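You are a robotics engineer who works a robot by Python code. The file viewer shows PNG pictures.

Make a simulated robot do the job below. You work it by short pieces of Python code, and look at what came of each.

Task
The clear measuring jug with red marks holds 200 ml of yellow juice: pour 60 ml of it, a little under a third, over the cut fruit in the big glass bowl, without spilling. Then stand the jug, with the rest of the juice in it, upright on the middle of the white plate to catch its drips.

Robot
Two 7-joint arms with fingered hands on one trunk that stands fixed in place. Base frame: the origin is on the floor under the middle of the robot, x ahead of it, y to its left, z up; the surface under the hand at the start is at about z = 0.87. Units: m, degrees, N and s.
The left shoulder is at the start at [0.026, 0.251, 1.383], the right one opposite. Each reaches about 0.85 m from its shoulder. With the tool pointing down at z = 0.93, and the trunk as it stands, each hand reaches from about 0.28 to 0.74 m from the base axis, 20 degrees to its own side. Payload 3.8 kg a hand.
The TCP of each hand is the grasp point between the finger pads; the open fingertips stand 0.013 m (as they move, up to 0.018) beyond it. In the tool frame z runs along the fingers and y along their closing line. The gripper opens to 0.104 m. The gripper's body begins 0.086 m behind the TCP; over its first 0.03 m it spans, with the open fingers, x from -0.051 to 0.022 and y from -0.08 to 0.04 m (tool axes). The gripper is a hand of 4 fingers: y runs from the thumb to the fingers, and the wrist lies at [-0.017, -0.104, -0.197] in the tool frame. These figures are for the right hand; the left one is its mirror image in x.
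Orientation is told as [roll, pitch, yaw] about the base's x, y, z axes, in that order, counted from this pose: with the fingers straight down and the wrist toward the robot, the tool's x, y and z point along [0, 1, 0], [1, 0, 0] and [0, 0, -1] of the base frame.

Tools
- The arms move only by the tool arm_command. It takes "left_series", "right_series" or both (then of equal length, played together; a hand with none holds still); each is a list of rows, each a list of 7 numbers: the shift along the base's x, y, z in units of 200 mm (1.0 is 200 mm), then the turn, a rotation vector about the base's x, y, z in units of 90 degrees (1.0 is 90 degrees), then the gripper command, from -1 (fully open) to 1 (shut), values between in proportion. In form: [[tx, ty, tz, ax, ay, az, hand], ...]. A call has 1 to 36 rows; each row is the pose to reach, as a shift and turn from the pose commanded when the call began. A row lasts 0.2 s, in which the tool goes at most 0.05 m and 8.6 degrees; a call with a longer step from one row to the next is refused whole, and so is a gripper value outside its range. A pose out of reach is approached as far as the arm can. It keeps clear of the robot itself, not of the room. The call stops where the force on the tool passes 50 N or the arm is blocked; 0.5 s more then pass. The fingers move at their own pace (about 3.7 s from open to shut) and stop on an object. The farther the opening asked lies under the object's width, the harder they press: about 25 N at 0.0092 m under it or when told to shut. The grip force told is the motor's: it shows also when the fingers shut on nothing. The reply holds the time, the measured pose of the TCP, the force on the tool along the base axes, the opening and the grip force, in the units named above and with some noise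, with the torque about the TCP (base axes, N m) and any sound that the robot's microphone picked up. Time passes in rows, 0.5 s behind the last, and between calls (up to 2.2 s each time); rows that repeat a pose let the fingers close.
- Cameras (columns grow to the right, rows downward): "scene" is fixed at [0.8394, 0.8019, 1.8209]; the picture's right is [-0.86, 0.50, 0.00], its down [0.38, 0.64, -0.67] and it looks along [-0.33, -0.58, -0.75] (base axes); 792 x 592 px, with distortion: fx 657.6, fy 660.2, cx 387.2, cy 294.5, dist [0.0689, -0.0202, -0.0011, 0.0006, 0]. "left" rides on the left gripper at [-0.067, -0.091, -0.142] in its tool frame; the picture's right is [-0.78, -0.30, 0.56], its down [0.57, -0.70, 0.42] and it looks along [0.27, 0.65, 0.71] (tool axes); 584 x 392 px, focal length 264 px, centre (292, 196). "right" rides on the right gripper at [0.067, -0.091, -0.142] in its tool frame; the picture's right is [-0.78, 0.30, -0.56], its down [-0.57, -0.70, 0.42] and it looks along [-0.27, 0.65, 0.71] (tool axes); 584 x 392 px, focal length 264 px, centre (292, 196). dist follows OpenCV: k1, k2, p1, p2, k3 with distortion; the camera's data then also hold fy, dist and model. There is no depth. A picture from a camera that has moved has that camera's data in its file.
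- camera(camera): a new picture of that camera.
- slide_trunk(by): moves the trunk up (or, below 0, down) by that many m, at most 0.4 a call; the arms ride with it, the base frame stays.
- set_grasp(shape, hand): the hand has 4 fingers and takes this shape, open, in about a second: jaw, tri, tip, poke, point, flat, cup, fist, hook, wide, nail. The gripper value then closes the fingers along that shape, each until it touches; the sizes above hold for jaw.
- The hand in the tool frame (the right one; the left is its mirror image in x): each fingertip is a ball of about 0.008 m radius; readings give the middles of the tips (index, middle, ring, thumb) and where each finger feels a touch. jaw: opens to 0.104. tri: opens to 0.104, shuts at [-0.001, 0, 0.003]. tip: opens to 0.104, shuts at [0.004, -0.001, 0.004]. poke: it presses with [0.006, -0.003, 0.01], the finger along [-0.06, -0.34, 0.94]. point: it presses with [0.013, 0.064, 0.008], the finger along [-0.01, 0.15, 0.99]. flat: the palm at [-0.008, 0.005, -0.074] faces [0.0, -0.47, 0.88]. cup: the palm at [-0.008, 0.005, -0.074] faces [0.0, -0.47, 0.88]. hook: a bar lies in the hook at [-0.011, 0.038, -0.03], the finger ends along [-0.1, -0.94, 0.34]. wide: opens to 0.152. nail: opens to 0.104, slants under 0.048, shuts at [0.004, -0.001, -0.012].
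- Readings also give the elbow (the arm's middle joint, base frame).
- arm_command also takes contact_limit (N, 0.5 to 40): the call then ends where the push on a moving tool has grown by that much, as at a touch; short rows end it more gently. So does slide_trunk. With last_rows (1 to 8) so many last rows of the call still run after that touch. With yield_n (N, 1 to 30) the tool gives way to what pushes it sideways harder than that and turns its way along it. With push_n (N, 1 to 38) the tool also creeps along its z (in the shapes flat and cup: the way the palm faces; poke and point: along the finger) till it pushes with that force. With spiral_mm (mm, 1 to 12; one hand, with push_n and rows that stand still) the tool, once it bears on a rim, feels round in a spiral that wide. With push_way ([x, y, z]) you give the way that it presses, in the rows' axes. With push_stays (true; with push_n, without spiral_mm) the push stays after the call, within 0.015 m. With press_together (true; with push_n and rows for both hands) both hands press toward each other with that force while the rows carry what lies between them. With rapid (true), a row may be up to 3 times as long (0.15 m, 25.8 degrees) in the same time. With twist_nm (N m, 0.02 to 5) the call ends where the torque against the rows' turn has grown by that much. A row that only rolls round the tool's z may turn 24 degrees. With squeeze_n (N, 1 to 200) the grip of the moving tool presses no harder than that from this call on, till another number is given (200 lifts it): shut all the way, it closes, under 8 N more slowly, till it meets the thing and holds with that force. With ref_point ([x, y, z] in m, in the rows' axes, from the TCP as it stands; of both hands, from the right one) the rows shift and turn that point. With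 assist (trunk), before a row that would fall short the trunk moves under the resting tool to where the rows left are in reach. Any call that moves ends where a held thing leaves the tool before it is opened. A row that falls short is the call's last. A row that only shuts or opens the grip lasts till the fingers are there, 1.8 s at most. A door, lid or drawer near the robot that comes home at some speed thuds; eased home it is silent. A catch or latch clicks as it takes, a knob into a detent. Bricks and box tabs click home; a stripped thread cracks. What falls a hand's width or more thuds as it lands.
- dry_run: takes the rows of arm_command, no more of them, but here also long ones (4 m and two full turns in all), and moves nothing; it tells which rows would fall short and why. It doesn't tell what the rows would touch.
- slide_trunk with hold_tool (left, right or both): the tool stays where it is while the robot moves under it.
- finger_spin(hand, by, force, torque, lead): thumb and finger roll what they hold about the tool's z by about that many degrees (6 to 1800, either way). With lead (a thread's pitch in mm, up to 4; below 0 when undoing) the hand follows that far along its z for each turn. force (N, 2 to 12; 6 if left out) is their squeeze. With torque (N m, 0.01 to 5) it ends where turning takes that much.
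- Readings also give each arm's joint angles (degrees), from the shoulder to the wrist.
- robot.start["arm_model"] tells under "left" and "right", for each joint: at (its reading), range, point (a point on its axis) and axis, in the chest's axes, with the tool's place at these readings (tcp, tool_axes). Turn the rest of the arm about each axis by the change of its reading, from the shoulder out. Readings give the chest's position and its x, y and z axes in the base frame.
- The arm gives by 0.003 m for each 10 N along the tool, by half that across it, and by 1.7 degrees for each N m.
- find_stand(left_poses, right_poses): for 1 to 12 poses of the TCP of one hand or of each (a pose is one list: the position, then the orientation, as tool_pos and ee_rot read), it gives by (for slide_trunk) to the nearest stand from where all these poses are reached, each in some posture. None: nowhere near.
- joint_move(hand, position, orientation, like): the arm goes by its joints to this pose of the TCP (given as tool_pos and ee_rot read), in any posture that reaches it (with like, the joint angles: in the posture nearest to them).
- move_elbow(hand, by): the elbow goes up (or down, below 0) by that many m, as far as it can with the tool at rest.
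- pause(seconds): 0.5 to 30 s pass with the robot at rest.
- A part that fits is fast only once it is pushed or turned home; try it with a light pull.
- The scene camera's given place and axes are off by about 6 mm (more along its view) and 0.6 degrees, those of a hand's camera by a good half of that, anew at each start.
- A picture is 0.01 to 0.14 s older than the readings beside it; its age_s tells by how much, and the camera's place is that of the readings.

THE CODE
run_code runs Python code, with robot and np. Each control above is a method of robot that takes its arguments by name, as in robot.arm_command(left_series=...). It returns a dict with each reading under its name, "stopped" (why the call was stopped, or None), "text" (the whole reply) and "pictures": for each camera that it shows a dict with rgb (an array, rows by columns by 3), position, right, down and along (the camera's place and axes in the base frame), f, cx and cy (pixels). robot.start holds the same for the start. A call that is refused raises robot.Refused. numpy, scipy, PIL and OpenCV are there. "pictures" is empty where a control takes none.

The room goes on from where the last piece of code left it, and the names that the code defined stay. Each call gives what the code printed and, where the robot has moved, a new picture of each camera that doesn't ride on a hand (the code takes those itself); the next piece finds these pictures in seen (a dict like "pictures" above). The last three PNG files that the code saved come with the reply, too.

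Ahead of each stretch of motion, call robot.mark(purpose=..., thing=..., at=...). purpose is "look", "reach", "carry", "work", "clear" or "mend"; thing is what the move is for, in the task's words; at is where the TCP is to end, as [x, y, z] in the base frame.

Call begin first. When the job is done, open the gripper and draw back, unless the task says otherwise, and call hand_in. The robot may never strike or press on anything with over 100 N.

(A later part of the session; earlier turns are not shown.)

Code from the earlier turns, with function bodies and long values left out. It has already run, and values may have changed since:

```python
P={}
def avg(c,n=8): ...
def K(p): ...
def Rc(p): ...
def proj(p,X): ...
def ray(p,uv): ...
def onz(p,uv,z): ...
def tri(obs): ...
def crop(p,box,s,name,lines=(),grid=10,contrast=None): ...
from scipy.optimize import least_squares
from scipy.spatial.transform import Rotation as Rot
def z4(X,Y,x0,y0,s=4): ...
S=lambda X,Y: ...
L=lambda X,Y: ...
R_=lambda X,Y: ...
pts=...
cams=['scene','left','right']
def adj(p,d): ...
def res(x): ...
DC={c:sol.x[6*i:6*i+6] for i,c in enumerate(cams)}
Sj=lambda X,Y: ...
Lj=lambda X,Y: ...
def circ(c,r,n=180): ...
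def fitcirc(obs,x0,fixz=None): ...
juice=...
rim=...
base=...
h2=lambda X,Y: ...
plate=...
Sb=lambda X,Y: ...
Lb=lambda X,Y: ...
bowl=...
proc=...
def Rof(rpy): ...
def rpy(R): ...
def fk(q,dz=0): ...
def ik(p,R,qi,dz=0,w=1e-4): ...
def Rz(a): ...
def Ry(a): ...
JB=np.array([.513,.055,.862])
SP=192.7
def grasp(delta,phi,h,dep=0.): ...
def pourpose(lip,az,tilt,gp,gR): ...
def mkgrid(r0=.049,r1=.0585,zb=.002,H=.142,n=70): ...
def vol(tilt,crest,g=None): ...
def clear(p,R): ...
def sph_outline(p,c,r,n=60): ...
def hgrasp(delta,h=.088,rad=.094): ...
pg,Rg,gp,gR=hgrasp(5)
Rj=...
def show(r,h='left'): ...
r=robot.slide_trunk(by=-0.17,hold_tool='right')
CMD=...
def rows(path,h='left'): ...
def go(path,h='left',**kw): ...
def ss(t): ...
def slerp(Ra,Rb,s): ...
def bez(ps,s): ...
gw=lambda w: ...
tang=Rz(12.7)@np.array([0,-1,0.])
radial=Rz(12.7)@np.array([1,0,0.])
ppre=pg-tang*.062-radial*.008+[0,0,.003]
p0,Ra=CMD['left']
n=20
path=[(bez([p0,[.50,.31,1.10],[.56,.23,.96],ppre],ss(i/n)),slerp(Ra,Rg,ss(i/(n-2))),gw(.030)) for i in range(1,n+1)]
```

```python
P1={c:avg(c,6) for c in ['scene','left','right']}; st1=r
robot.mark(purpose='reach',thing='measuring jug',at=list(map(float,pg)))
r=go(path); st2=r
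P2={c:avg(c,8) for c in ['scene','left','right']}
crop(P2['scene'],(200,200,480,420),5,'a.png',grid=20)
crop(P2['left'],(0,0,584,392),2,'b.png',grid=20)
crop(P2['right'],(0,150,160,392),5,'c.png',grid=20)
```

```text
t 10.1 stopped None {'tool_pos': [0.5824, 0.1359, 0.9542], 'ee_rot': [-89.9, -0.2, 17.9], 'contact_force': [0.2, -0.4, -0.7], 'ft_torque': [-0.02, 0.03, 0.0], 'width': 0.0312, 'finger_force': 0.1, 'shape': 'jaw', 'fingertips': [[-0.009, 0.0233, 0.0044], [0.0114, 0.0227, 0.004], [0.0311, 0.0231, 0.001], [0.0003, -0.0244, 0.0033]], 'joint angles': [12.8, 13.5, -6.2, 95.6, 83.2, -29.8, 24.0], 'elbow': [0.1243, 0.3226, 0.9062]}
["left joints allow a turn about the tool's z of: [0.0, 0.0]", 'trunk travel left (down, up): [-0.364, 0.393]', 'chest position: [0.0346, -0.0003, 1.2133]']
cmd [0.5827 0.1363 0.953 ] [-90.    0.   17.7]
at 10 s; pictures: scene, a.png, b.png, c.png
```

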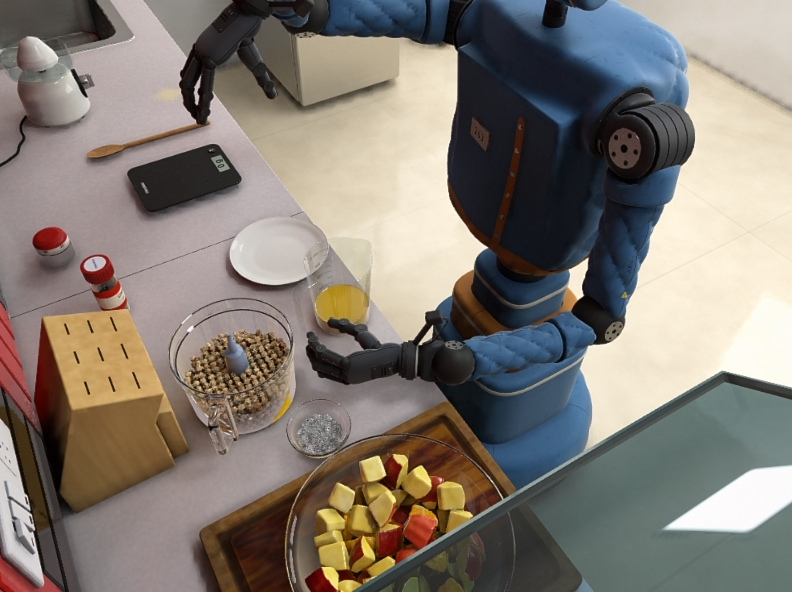

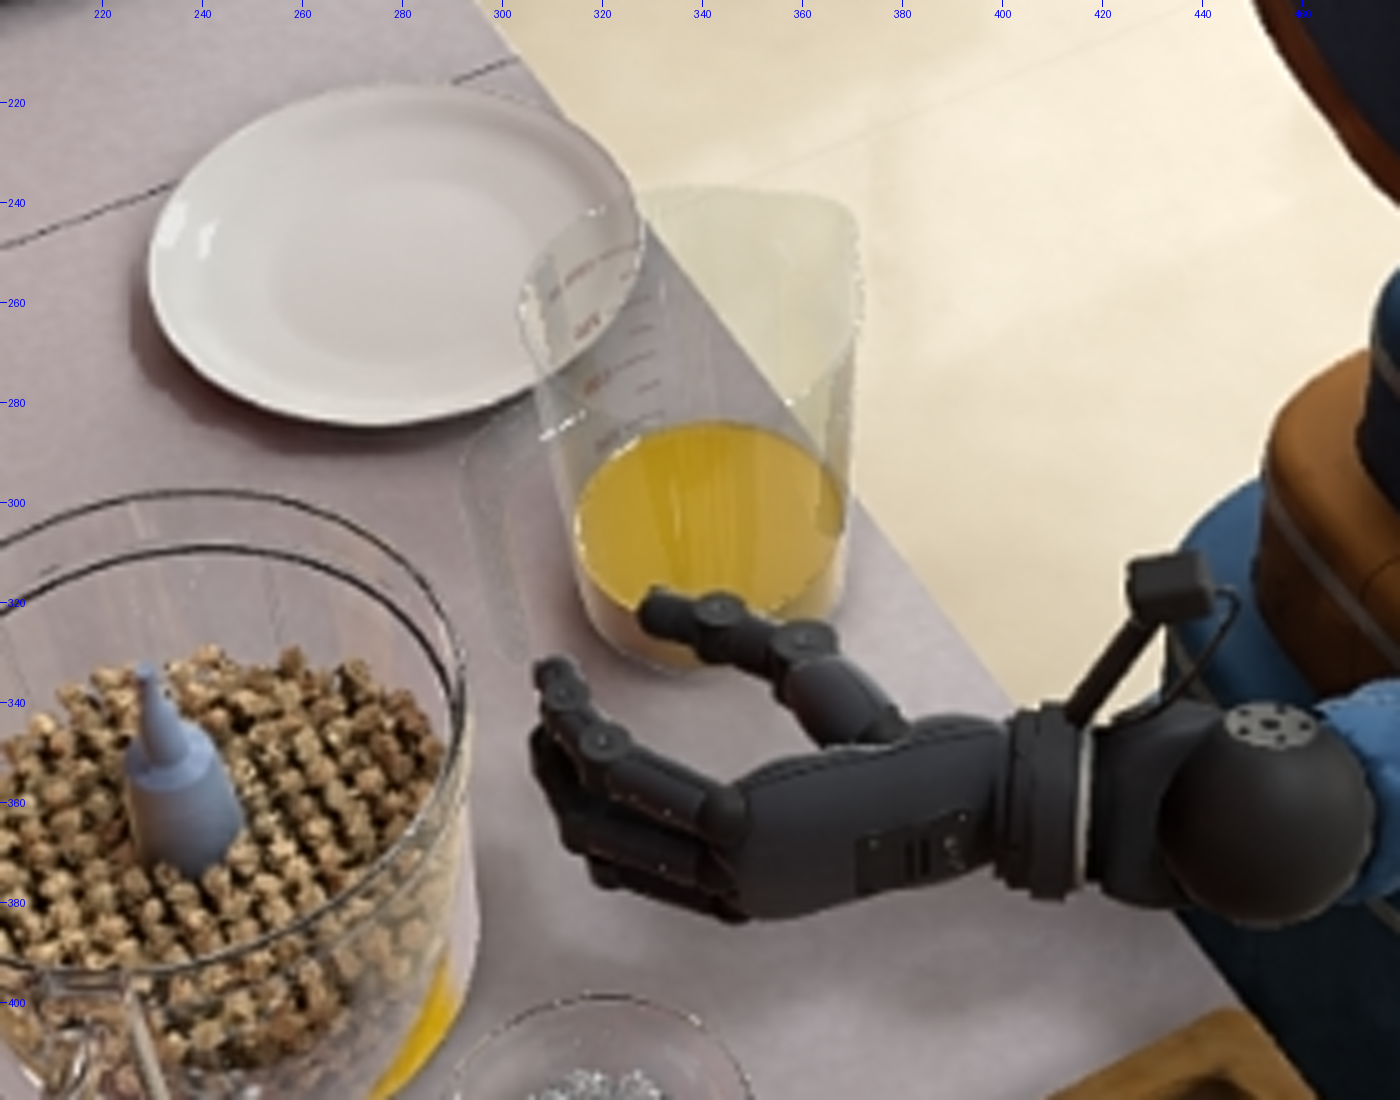

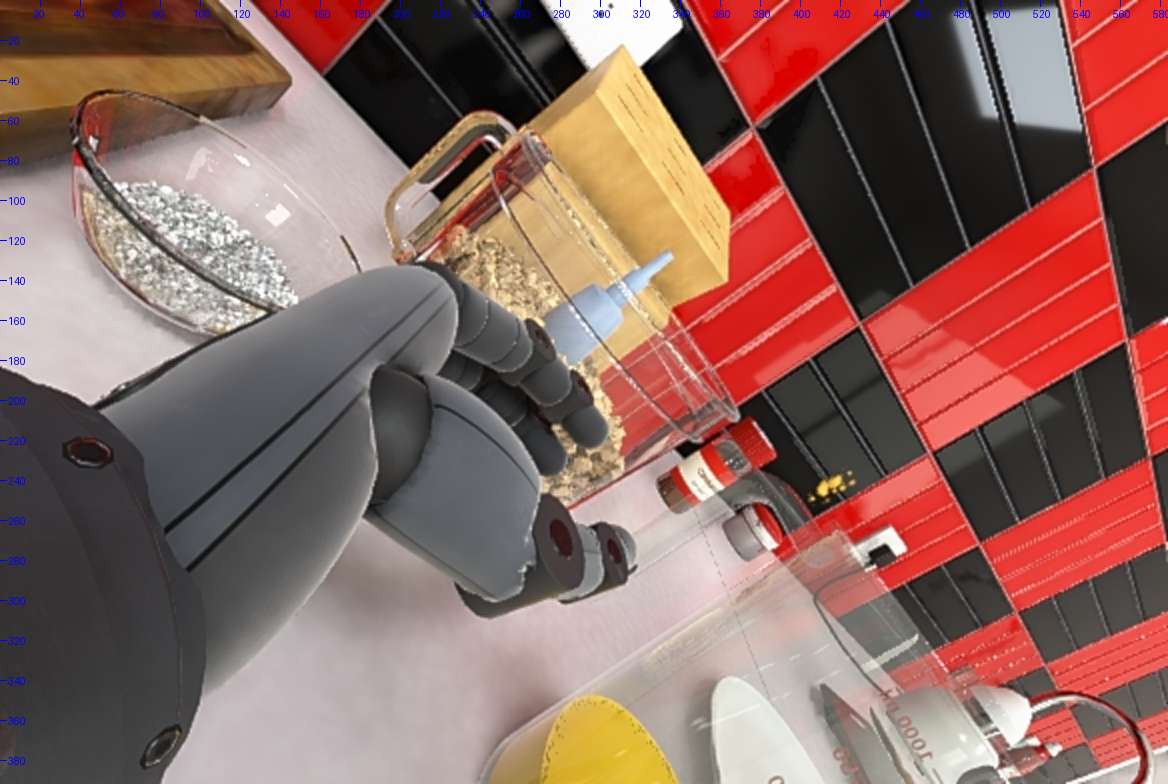

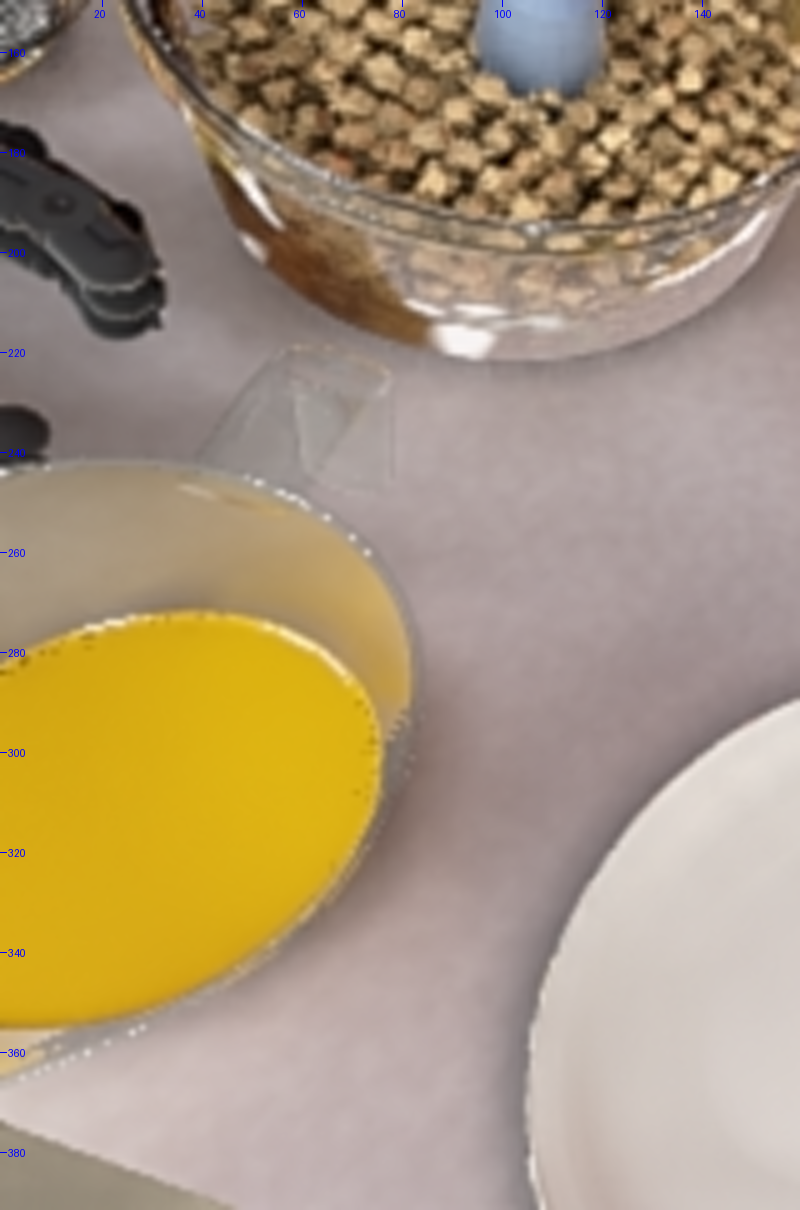

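```python
# camera corrections kept in each camera's own frame
DL={c:np.r_[Rc(P[c])@DC[c][:3],Rc(P[c])@DC[c][3:]] for c in cams}
def fix(p,c,D=None):
    d=(D or DL)[c]; M=Rc(p).T
    return adj(p,np.r_[M@d[:3],M@d[3:]])
def pose(r,h='left'): return np.array(r[h+'_tool_pos']),Rof(r[h+'_ee_rot'])
def tips(r,h='left'):
    p,R=pose(r,h); return p+np.array(r[h+'_fingertips'])@R.T
def jugl(o,Rj):
    f=lambda X:o+np.array(X)@Rj.T
    zs=np.linspace(.024,.125,30)
    Ls=[(f(circ([0,0,.142],.06)),(255,0,0)),(f(circ([0,0,0],.0505)),(0,255,255))]
    for a in(-.089,-.099):
        for b in(-.0105,.0105): Ls.append((f(np.c_[np.full(30,a),np.full(30,b),zs]),(0,0,255)))
    return Ls
for c,box,s,nm,ct in [('scene',(280,220,400,390),7,'a.png',(0,240)),('left',(220,190,500,392),5,'b.png',(60,240)),('right',(0,170,120,300),8,'c.png',(30,200))]:
    q=fix(P2[c],c)
    crop(q,box,s,nm,contrast=ct,lines=[(sph_outline(q,t,.008,24),(0,255,0)) for t in tips(st2)]+jugl(JB,Rz(SP))+[(circ([.513,.055,.8903],.0509),(0,255,0))])
```

```text
at 10 s; pictures: a.png, b.png, c.png
```

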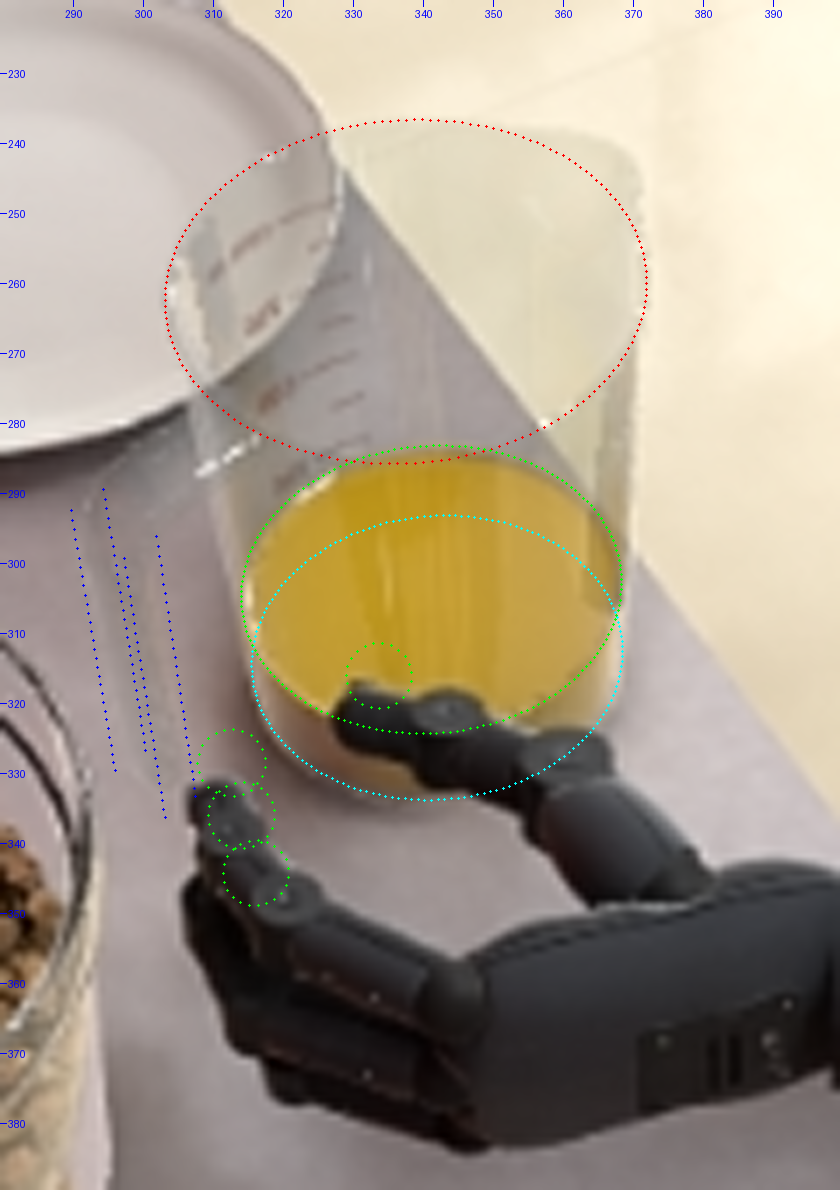

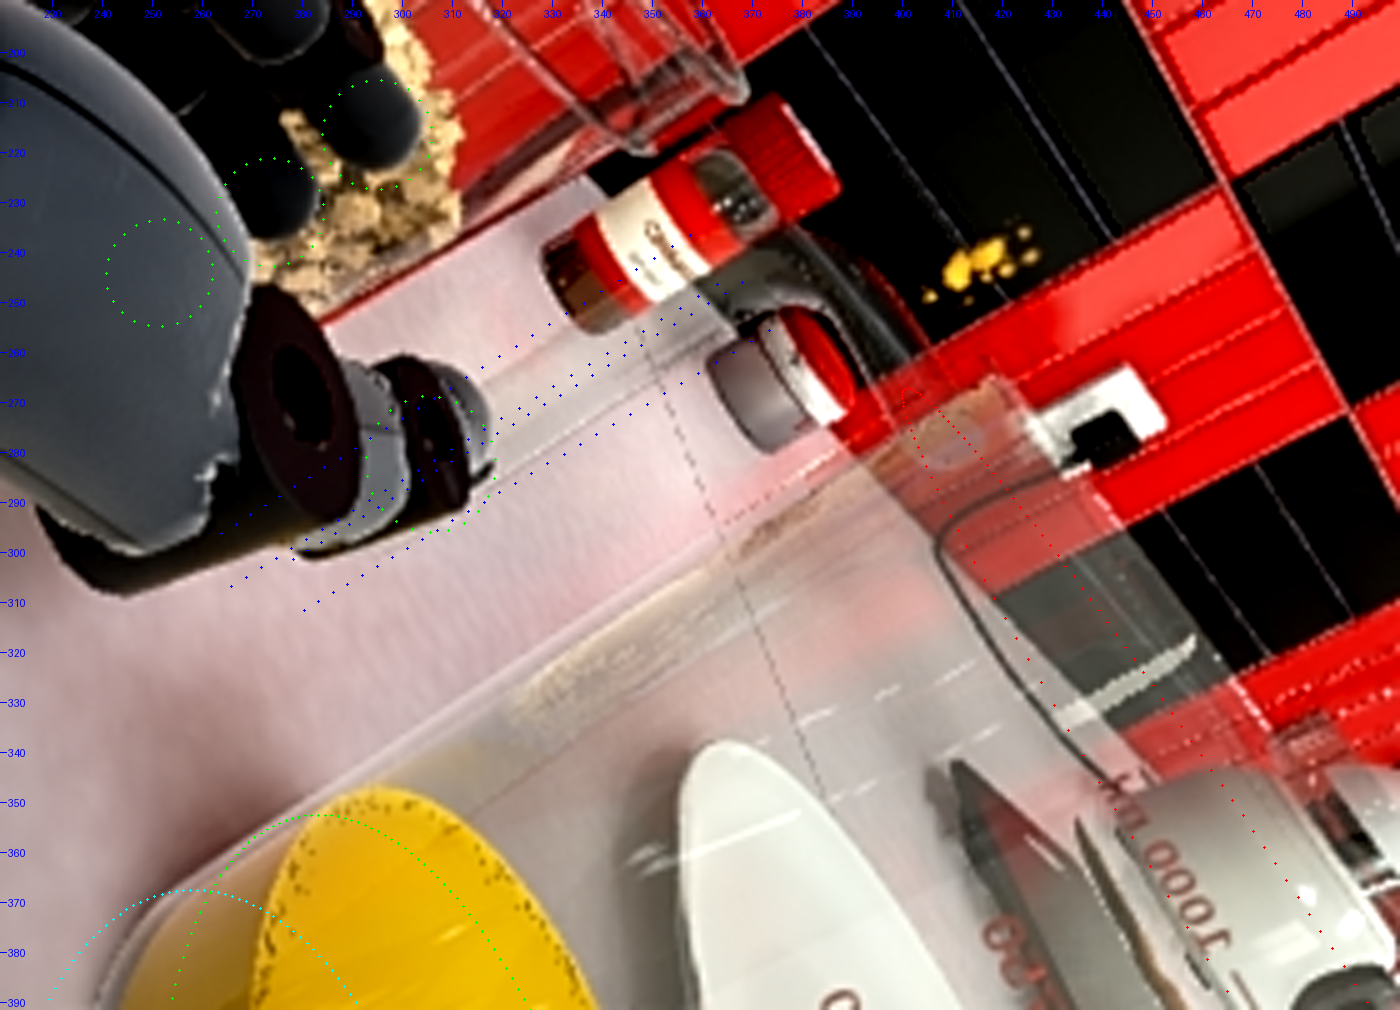

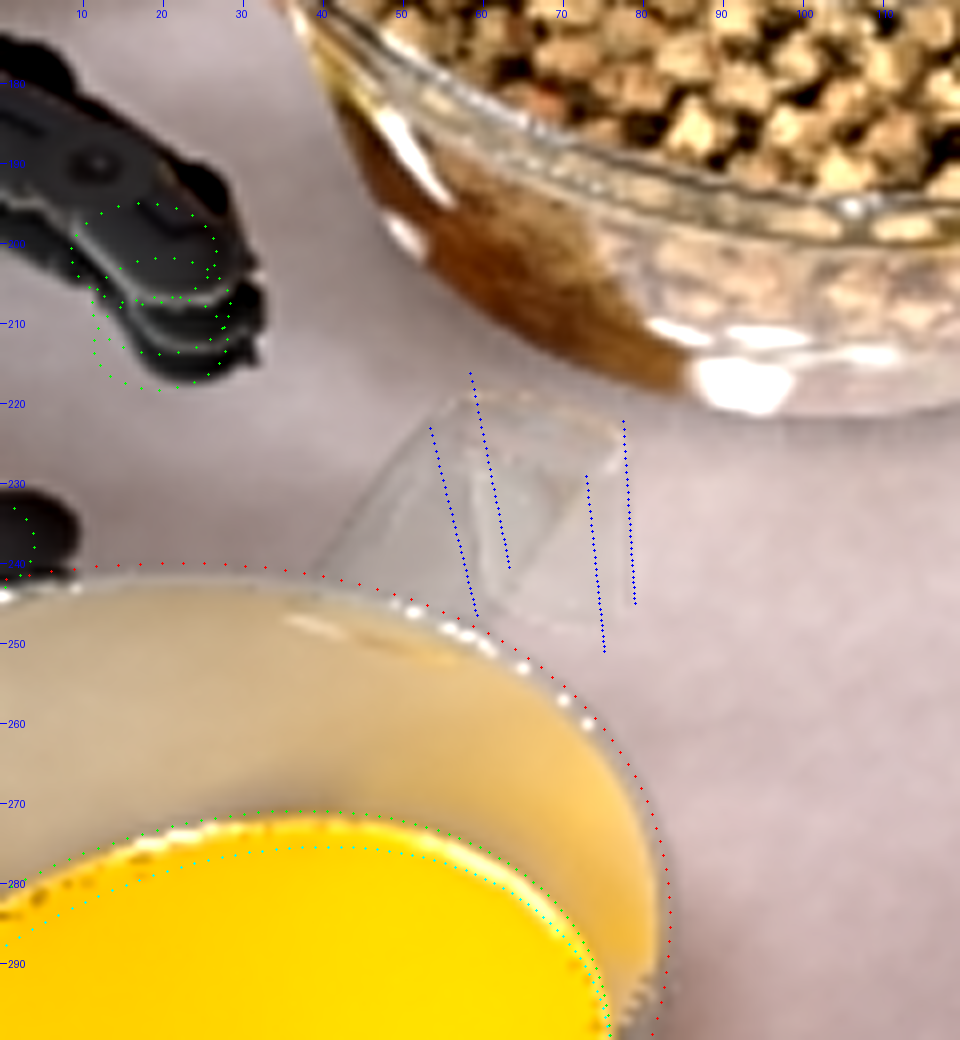

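```python
crop(P1['left'],(0,0,584,392),2,'a.png',grid=20)
crop(P2['left'],(120,0,420,260),4,'b.png',grid=20)
crop(P2['left'],(220,190,500,392),5,'c.png',contrast=(0,255))
```

```text
at 10 s; pictures: a.png, b.png, c.png
```

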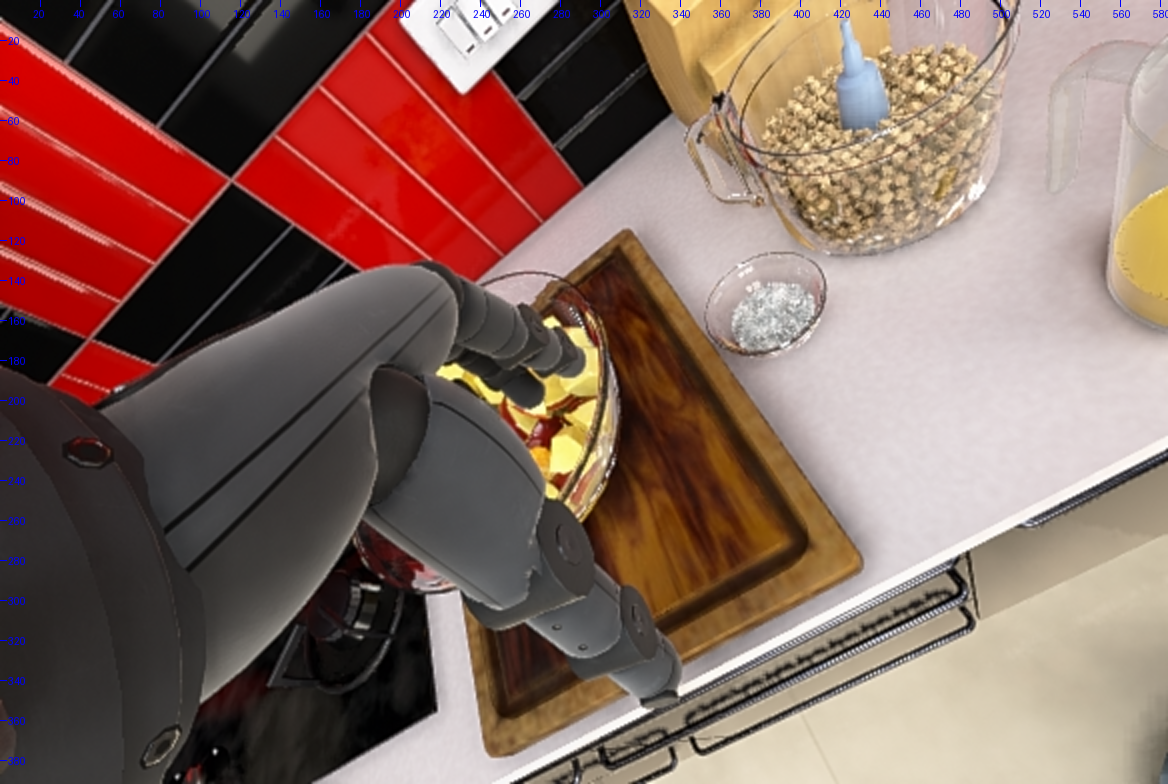

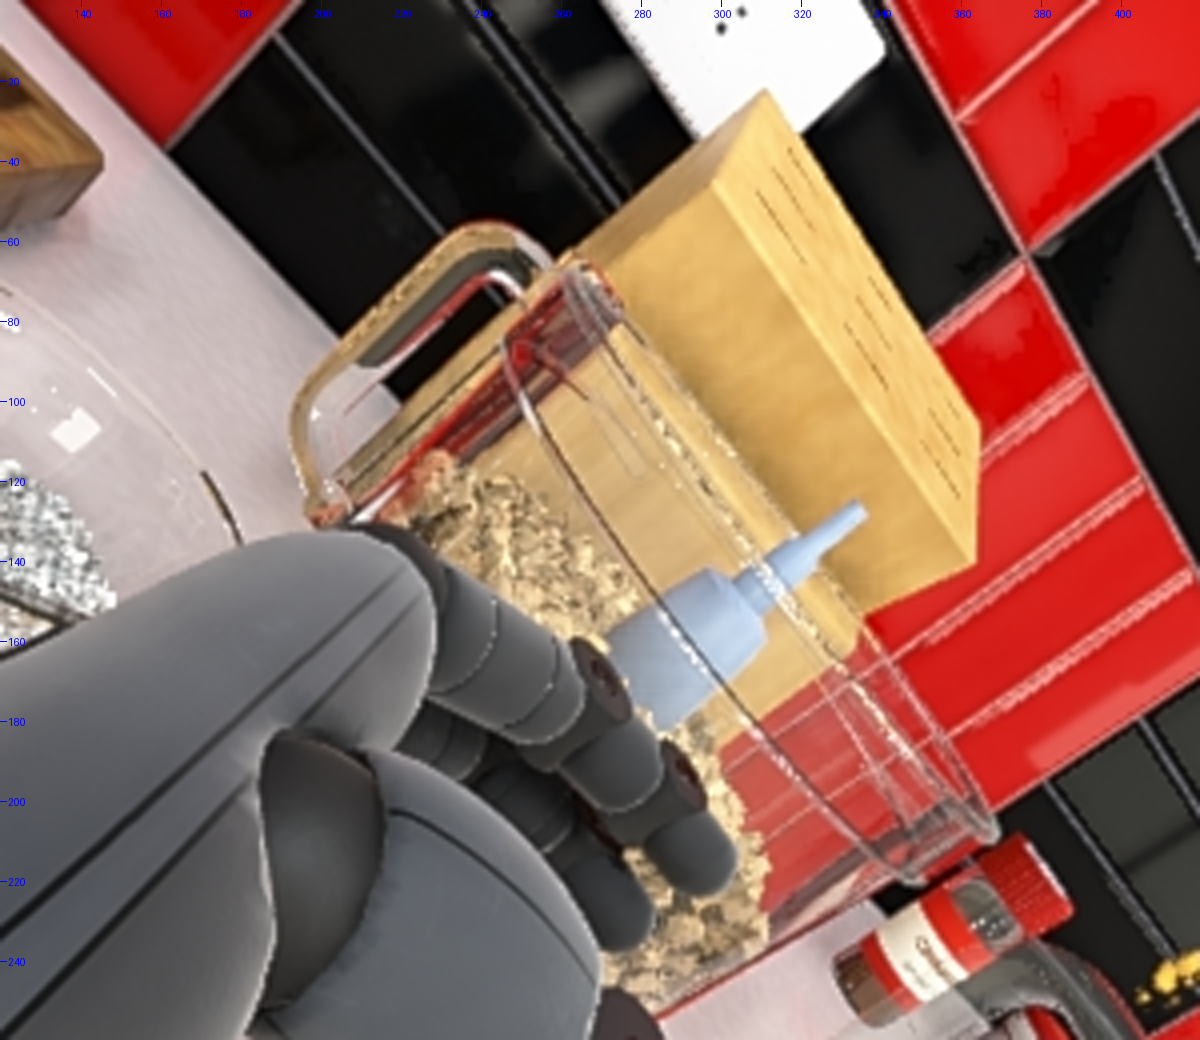

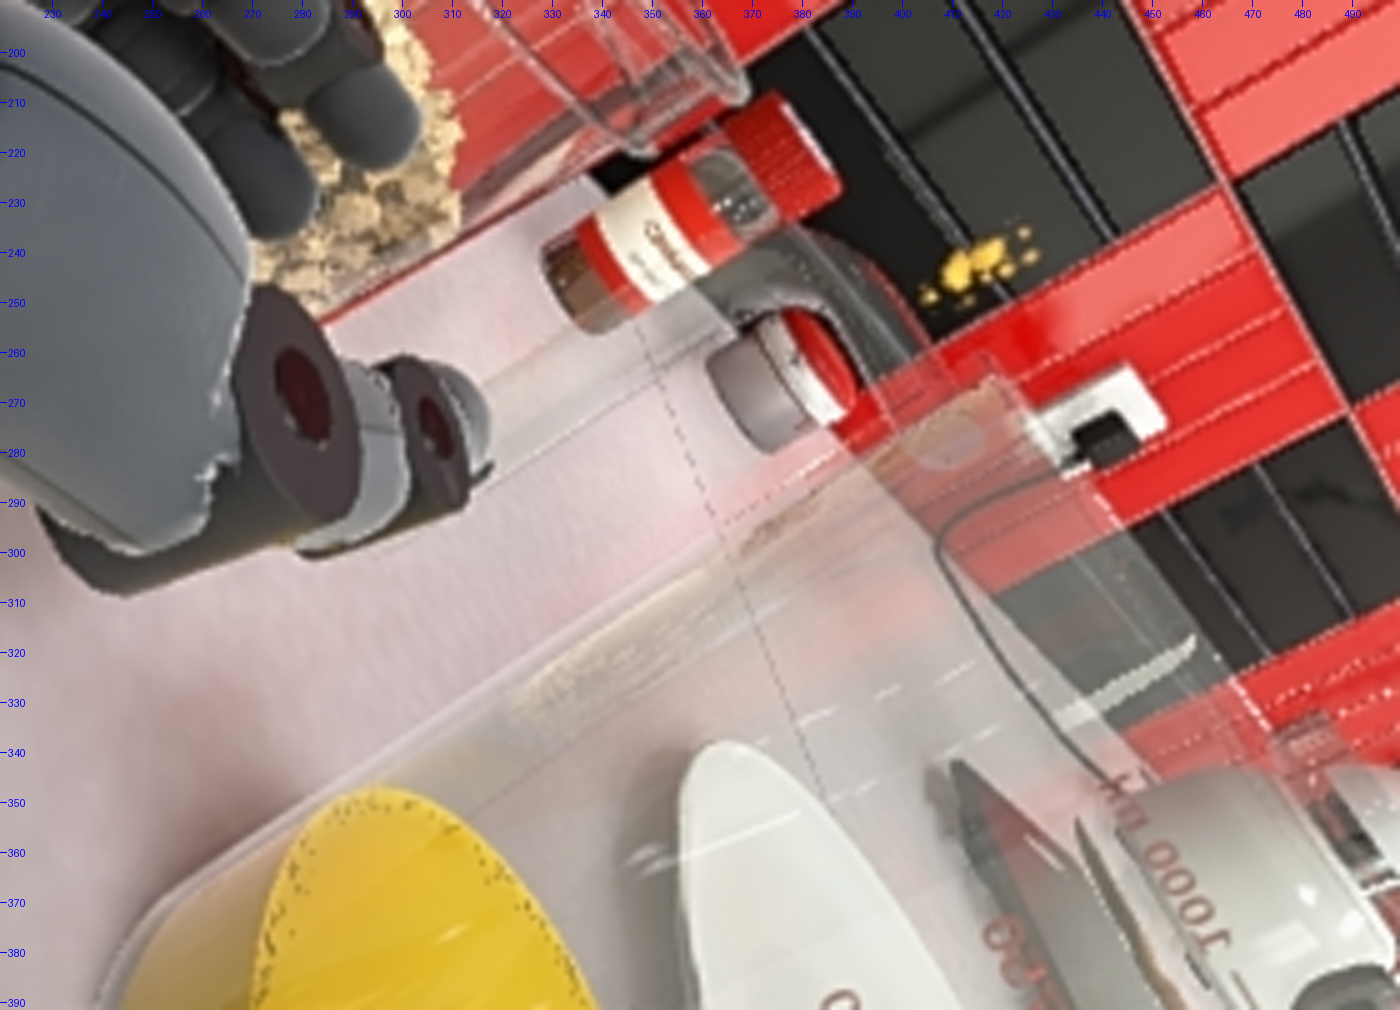

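```python
V={'scene':(P['scene'],'scene'),'left':(P['left'],'left'),'right':(P['right'],'right'),'l1':(P1['left'],'left'),'l2':(P2['left'],'left'),'r2':(P2['right'],'right')}
L2=lambda X,Y:z4(X,Y,120,0,4); L2j=lambda X,Y:z4(X,Y,220,190,5)
pts['A']['l2']=L2(765,90); pts['B']['l2']=L2(712,182); pts['C']['l2']=L2(975,561); pts['D']['l2']=L2(979,426)
pts['blade']['l2']=L2(861,508); pts['blade']['l1']=h2(845,22); pts['cap']['l2']=L2(1048,873)
pts['board1']['l2']=L2(102,160); pts['board1']['l1']=h2(628,230); pts['board2']['l1']=h2(862,567); pts['salt']['l1']=h2(773,316)
pts['s1']['l2']=L2(781,226); pts['s2']['l2']=L2(942,470); pts['s5']['l2']=L2(874,309)
for k in ['blade']: pass
pts['tile']=dict(right=R_(1118,82),l2=L2(1025,254),left=h2(806,-1000))
del pts['tile']['left']
T2=tips(st2); T0=tips(robot.start); T0r=tips(robot.start,'right')
known=[('scene',T2[3],z4(367,718,280,220,7),1),('scene',T2[0],z4(220,810,280,220,7),1),
('l2',T2[0],L2j(370,119),1.5),('l2',T2[1],L2j(267,189),1.5),('l2',T2[3],L2j(424,428),2),
('r2',T2[0],z4(182,255,0,170,8),1.5),('r2',T2[3],z4(5,535,0,170,8),1.5),('r2',T2[2],z4(190,333,0,170,8),1.5),
('scene',T0[3],z4(466,890,420,0,4),1.5),('scene',T0[2],z4(192,1113,420,0,4),1.5),('scene',T0r[3],z4(780,655,160,0,7),1.5),('scene',T0r[0],z4(292,830,160,0,7),1.5)]
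C={'juice':[('scene',juice[0][1]),('left',juice[1][1]),('right',juice[2][1]),('l2',[L2j(*a) for a in [(250,1000),(262,910),(300,825),(375,786),(450,810),(520,880),(595,1000)]])],
'rim':[('scene',rim[0][1]),('left',rim[1][1]),('right',rim[2][1]),('l1',[h2(1126,105),h2(1140,62),h2(1140,135)])],
'base':[('scene',base[0][1]),('left',base[1][1]),('l2',[L2j(*a) for a in [(95,1000),(115,955),(145,912)]]),('l1',[h2(1112,290),h2(1135,315),h2(1165,330)])],
'plate':[('scene',plate[0][1]),('right',plate[1][1]),('l2',[L2j(*a) for a in [(725,741),(685,775),(679,850),(698,1000),(790,780),(870,880),(955,1005)]])],
'bowl':[('scene',bowl[0][1]),('left',bowl[1][1]),('l1',[h2(*a) for a in [(485,281),(530,272),(575,288),(603,335),(609,400),(595,470),(440,592),(390,580)]])],
'proc':[('scene',proc[0][1]),('left',proc[1][1]),('right',proc[2][1])]}
C0={'juice':[.513,.055,.9,.05],'rim':[.513,.055,1.01,.06],'base':[.513,.055,.87,.05],'plate':[.55,-.15,.885,.1],'bowl':[.669,.523,1.01,.14],'proc':[.738,.123,1.0,.097]}
names=list(pts); vn=list(V); cn=list(C)
X0=np.array([tri([(V[c][0],uv) for c,uv in pts[k].items()])[0] for k in names])
def cdist(q,c4,uvs):
    E=proj(q,circ(c4[:3],c4[3],120)); uvs=np.array(uvs); out=[]
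    for uv in uvs:
        i=np.argmin(np.sum(((E+np.roll(E,-1,0))/2-uv)**2,1)); a,b=E[i],E[(i+1)%len(E)]; t=(b-a)/np.linalg.norm(b-a)
        out.append(t[0]*(uv-a)[1]-t[1]*(uv-a)[0])
    return np.array(out)
def unpack(x):
    D={c:x[6*i:6*i+6] for i,c in enumerate(cams)}; E={v:x[18+6*i:24+6*i] for i,v in enumerate(vn)}
    k=18+6*len(vn); X=x[k:k+3*len(names)].reshape(-1,3); Cc=x[k+3*len(names):].reshape(-1,4)
    return D,E,X,Cc,{v:adj(fix(V[v][0],V[v][1],D),E[v]) for v in vn}
def res2(x):
    D,E,X,Cc,W=unpack(x); r=[]
    for c in cams:
        s=1 if c=='scene' else .55
        r+=list(D[c][:3]/(np.array([.005,.005,.01])*s))+list(D[c][3:]/(np.radians(.5)*s))
    for v in vn: r+=list(E[v][:3]/.0007)+list(E[v][3:]/np.radians(.12))
    for j,k in enumerate(names):
        for c,uv in pts[k].items(): r+=list((proj(W[c],X[j])[0]-uv)/(.4 if k[0]=='s' and len(k)==2 else .9))
    for v,Xk,uv,s in known: r+=list((proj(W[v],Xk)[0]-uv)/s)
    for j,k in enumerate(cn):
        for v,uvs in C[k]: r+=list(cdist(W[v],Cc[j],uvs)/(1. if k in('juice','plate') else 1.8))
    r+=list((Cc[0,:2]-Cc[1,:2])/.0003)+list((Cc[0,:2]-Cc[2,:2])/.0003)
    return np.array(r)
s2=least_squares(res2,np.r_[np.zeros(18+6*len(vn)),X0.ravel(),np.ravel([C0[k] for k in cn])],x_scale=.01,loss='soft_l1',max_nfev=30)
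D,E,X,Cc,W=unpack(s2.x); print(s2.cost,len(s2.fun))
for c in cams: print(c,np.round(D[c][:3],4),np.round(np.degrees(D[c][3:]),2))
for k,c4 in zip(cn,Cc): print(k,np.round(c4,4))
for k,x in zip(names,X): print(k,np.round(x,4))
for v,Xk,uv,s in known: print(v,np.round(proj(W[v],Xk)[0]-uv,1))
DL=D
```

```text
33.926117093874 355
scene [-0.0051 -0.0006  0.005 ] [0.48 0.02 0.22]
left [ 0.0016  0.0025 -0.0071] [ 0.09  0.09 -0.2 ]
right [ 0.0002 -0.001  -0.0089] [-0.06  0.14 -0.11]
juice [0.5075 0.0543 0.9027 0.0504]
rim [0.5075 0.0543 1.0147 0.0595]
base [0.5075 0.0543 0.872  0.05  ]
plate [ 0.5433 -0.1506  0.8908  0.0996]
bowl [0.6636 0.5166 1.013  0.1413]
proc [0.7311 0.1208 1.0007 0.0958]
A [0.9544 0.1956 1.0956]
B [0.8499 0.1952 1.0508]
C [0.8494 0.0192 1.0516]
D [0.9552 0.0186 1.0962]
s1 [0.8749 0.1653 1.0637]
s2 [0.8752 0.0493 1.0636]
s3 [0.932  0.1654 1.0879]
s4 [0.9321 0.0495 1.0881]
s5 [0.9041 0.1077 1.0764]
blade [0.7306 0.1209 1.0263]
cap [ 0.869  -0.1693  0.9963]
board1 [0.8773 0.3279 0.8949]
board2 [0.4524 0.3273 0.8905]
spoon [ 0.7978 -0.6618  0.8874]
salt [0.6617 0.2689 0.8849]
tile [1.0467 0.0411 1.1744]
scene [-0.  -0.1]
scene [-0.2 -0.7]
l2 [0.5 0.1]
l2 [0.5 1. ]
l2 [-0.5  0.5]
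r2 [ 0.  -0.7]
r2 [-0.7  0.4]
r2 [0.6 0.5]
scene [-1.   0.4]
scene [0.5 1.2]
scene [-0.9 -0.4]
scene [-0.1  0.8]
at 10 s; pictures: none, as the robot has not moved
```

```python
JB=np.array([.5075,.0543,.872]); BOWL=np.array([.6636,.5166,1.013]); PLATE=np.array([.5433,-.1506,.8908]); PROC=np.array([.7311,.1208,1.0007]); rimB=circ(BOWL,.143)
QS=W['scene']
loc=lambda X:np.round((np.array(X)-JB)@Rz(12.7),4)
print('end',loc(tri([(W['scene'],Sj(182,890)),(W['left'],Lj(190,450)),(W['right'],Rj(435,255)),(W['l1'],h2(1058,188))])[0]))
print('top edges',loc(onz(W['right'],[Rj(222,245),Rj(335,105),Rj(362,270),Rj(468,125)],1.008)))
print('spout',loc(onz(W['scene'],[Sj(*a) for a in [(560,140),(640,148),(690,158),(720,178),(735,210),(742,290)]],1.0147)))
# handle silhouette in the low view, on planes of given tangential coordinate
def onplane(p,uv,n,d):
    r_=ray(p,uv); t=(d-p['position']@n)/(r_@n); return p['position']+r_*t[:,None]
nn=-tang
print('outer near edge',loc(onplane(W['l2'],[L2j(485,385),L2j(600,325),L2j(700,268),L2j(790,226)],nn,JB@nn+.0095)))
print('inner far edge',loc(onplane(W['l2'],[L2j(500,472),L2j(600,412),L2j(700,350),L2j(780,308)],nn,JB@nn-.0105)))
print('inner near edge',loc(onplane(W['l2'],[L2j(500,432),L2j(600,372),L2j(700,312)],nn,JB@nn+.0095)))
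p2,R2=pose(st2)
S5=lambda X,Y:z4(X,Y,200,200,5)
for nm,uv,dzz in [('th dist',S5(718,608),.008),('th mid',S5(804,637),.012),('idx dist',S5(566,692),.018),('idx mid',S5(600,738),.02),('idx base',S5(724,806),.012)]:
    print(nm,np.round((onz(QS,uv,p2[2]+dzz)[0]-p2)@R2,4))
print('th mid tri',np.round((tri([(QS,S5(804,637)),(W['l2'],L2j(302,397))])[0]-p2)@R2,4),'th dist',np.round((tri([(QS,S5(718,608)),(W['l2'],L2j(435,428))])[0]-p2)@R2,4))
for v,c,box,s,nm,ct in [('scene','scene',(280,220,400,390),7,'a.png',(60,220)),('l2','left',(220,190,500,392),5,'b.png',(30,250)),('r2','right',(0,170,120,300),8,'c.png',(30,200))]:
    q=dict(W[v]); q['rgbf']=P2[c]['rgbf']
    crop(q,box,s,nm,contrast=ct,lines=[(sph_outline(q,t,.008,24),(0,255,0)) for t in tips(st2)]+jugl(JB,Rz(SP))+[(circ(Cc[0,:3],Cc[0,3]),(0,255,0))])
```

```text
Traceback (most recent call last):
  File "code17", line 5, in <module>
    print('end',loc(tri([(W['scene'],Sj(182,890)),(W['left'],Lj(190,450)),(W['right'],Rj(435,255)),(W['l1'],h2(1058,188))])[0]))
                                                                                      ~~^^^^^^^^^
TypeError: 'numpy.ndarray' object is not callable
at 10 s; pictures: none, as the robot has not moved
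```

```python
Rjp=lambda X,Y:z4(X,Y,0,205,6)
print('end',loc(tri([(W['scene'],Sj(182,890)),(W['left'],Lj(190,450)),(W['right'],Rjp(435,255)),(W['l1'],h2(1058,188))])[0]))
print('top edges',loc(onz(W['right'],[Rjp(222,245),Rjp(335,105),Rjp(362,270),Rjp(468,125)],1.008)))
print('spout',loc(onz(W['scene'],[Sj(*a) for a in [(560,140),(640,148),(690,158),(720,178),(735,210),(742,290)]],1.0147)))
def onplane(p,uv,n,d):
    r_=ray(p,uv); t=(d-p['position']@n)/(r_@n); return p['position']+r_*t[:,None]
nn=-tang
print('outer near edge',loc(onplane(W['l2'],[L2j(485,385),L2j(600,325),L2j(700,268),L2j(790,226)],nn,JB@nn+.0095)))
print('inner far edge',loc(onplane(W['l2'],[L2j(500,472),L2j(600,412),L2j(700,350),L2j(780,308)],nn,JB@nn-.0105)))
print('inner near edge',loc(onplane(W['l2'],[L2j(500,432),L2j(600,372),L2j(700,312)],nn,JB@nn+.0095)))
p2,R2=pose(st2)
S5=lambda X,Y:z4(X,Y,200,200,5)
for nm,uv,dzz in [('th dist',S5(718,608),.008),('th mid',S5(804,637),.012),('idx dist',S5(566,692),.018),('idx mid',S5(600,738),.02),('idx base',S5(724,806),.012)]:
    print(nm,np.round((onz(QS,uv,p2[2]+dzz)[0]-p2)@R2,4))
print('th mid tri',np.round((tri([(QS,S5(804,637)),(W['l2'],L2j(302,397))])[0]-p2)@R2,4),'th dist',np.round((tri([(QS,S5(718,608)),(W['l2'],L2j(435,428))])[0]-p2)@R2,4))
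for v,c,box,s,nm,ct in [('scene','scene',(280,220,400,390),7,'a.png',(60,220)),('l2','left',(220,190,500,392),5,'b.png',(30,250)),('r2','right',(0,170,120,300),8,'c.png',(30,200))]:
    q=dict(W[v]); q['rgbf']=P2[c]['rgbf']
    crop(q,box,s,nm,contrast=ct,lines=[(sph_outline(q,t,.008,24),(0,255,0)) for t in tips(st2)]+jugl(JB,Rz(SP))+[(circ(Cc[0,:3],Cc[0,3]),(0,255,0))])
```

```text
end [ 0.0941 -0.0011  0.0273]
top edges [[ 0.0574  0.0099  0.136 ]
 [ 0.0884  0.0084  0.136 ]
 [ 0.0597 -0.0114  0.136 ]
 [ 0.0925 -0.0127  0.136 ]]
spout [[-0.0527 -0.0305  0.1427]
 [-0.064  -0.0163  0.1427]
 [-0.07   -0.0062  0.1427]
 [-0.0705  0.0031  0.1427]
 [-0.066   0.013   0.1427]
 [-0.0503  0.0326  0.1427]]
outer near edge [[0.0974 0.0095 0.0725]
 [0.0955 0.0095 0.0956]
 [0.0946 0.0095 0.1148]
 [0.0925 0.0095 0.1305]]
inner far edge [[ 0.0929 -0.0105  0.0612]
 [ 0.0929 -0.0105  0.0832]
 [ 0.0932 -0.0105  0.1042]
 [ 0.0922 -0.0105  0.1198]]
inner near edge [[0.0884 0.0095 0.0722]
 [0.0882 0.0095 0.0923]
 [0.088  0.0095 0.1114]]
th dist [-0.0081 -0.0336 -0.015 ]
th mid [-0.0121 -0.0414 -0.0479]
idx dist [-0.0179  0.0307 -0.009 ]
idx mid [-0.0198  0.0375 -0.0321]
idx base [-0.0118  0.0264 -0.0765]
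th mid tri [-0.0134 -0.0408 -0.0485] th dist [-0.0093 -0.0335 -0.0152]
at 10 s; pictures: a.png, b.png, c.png
```

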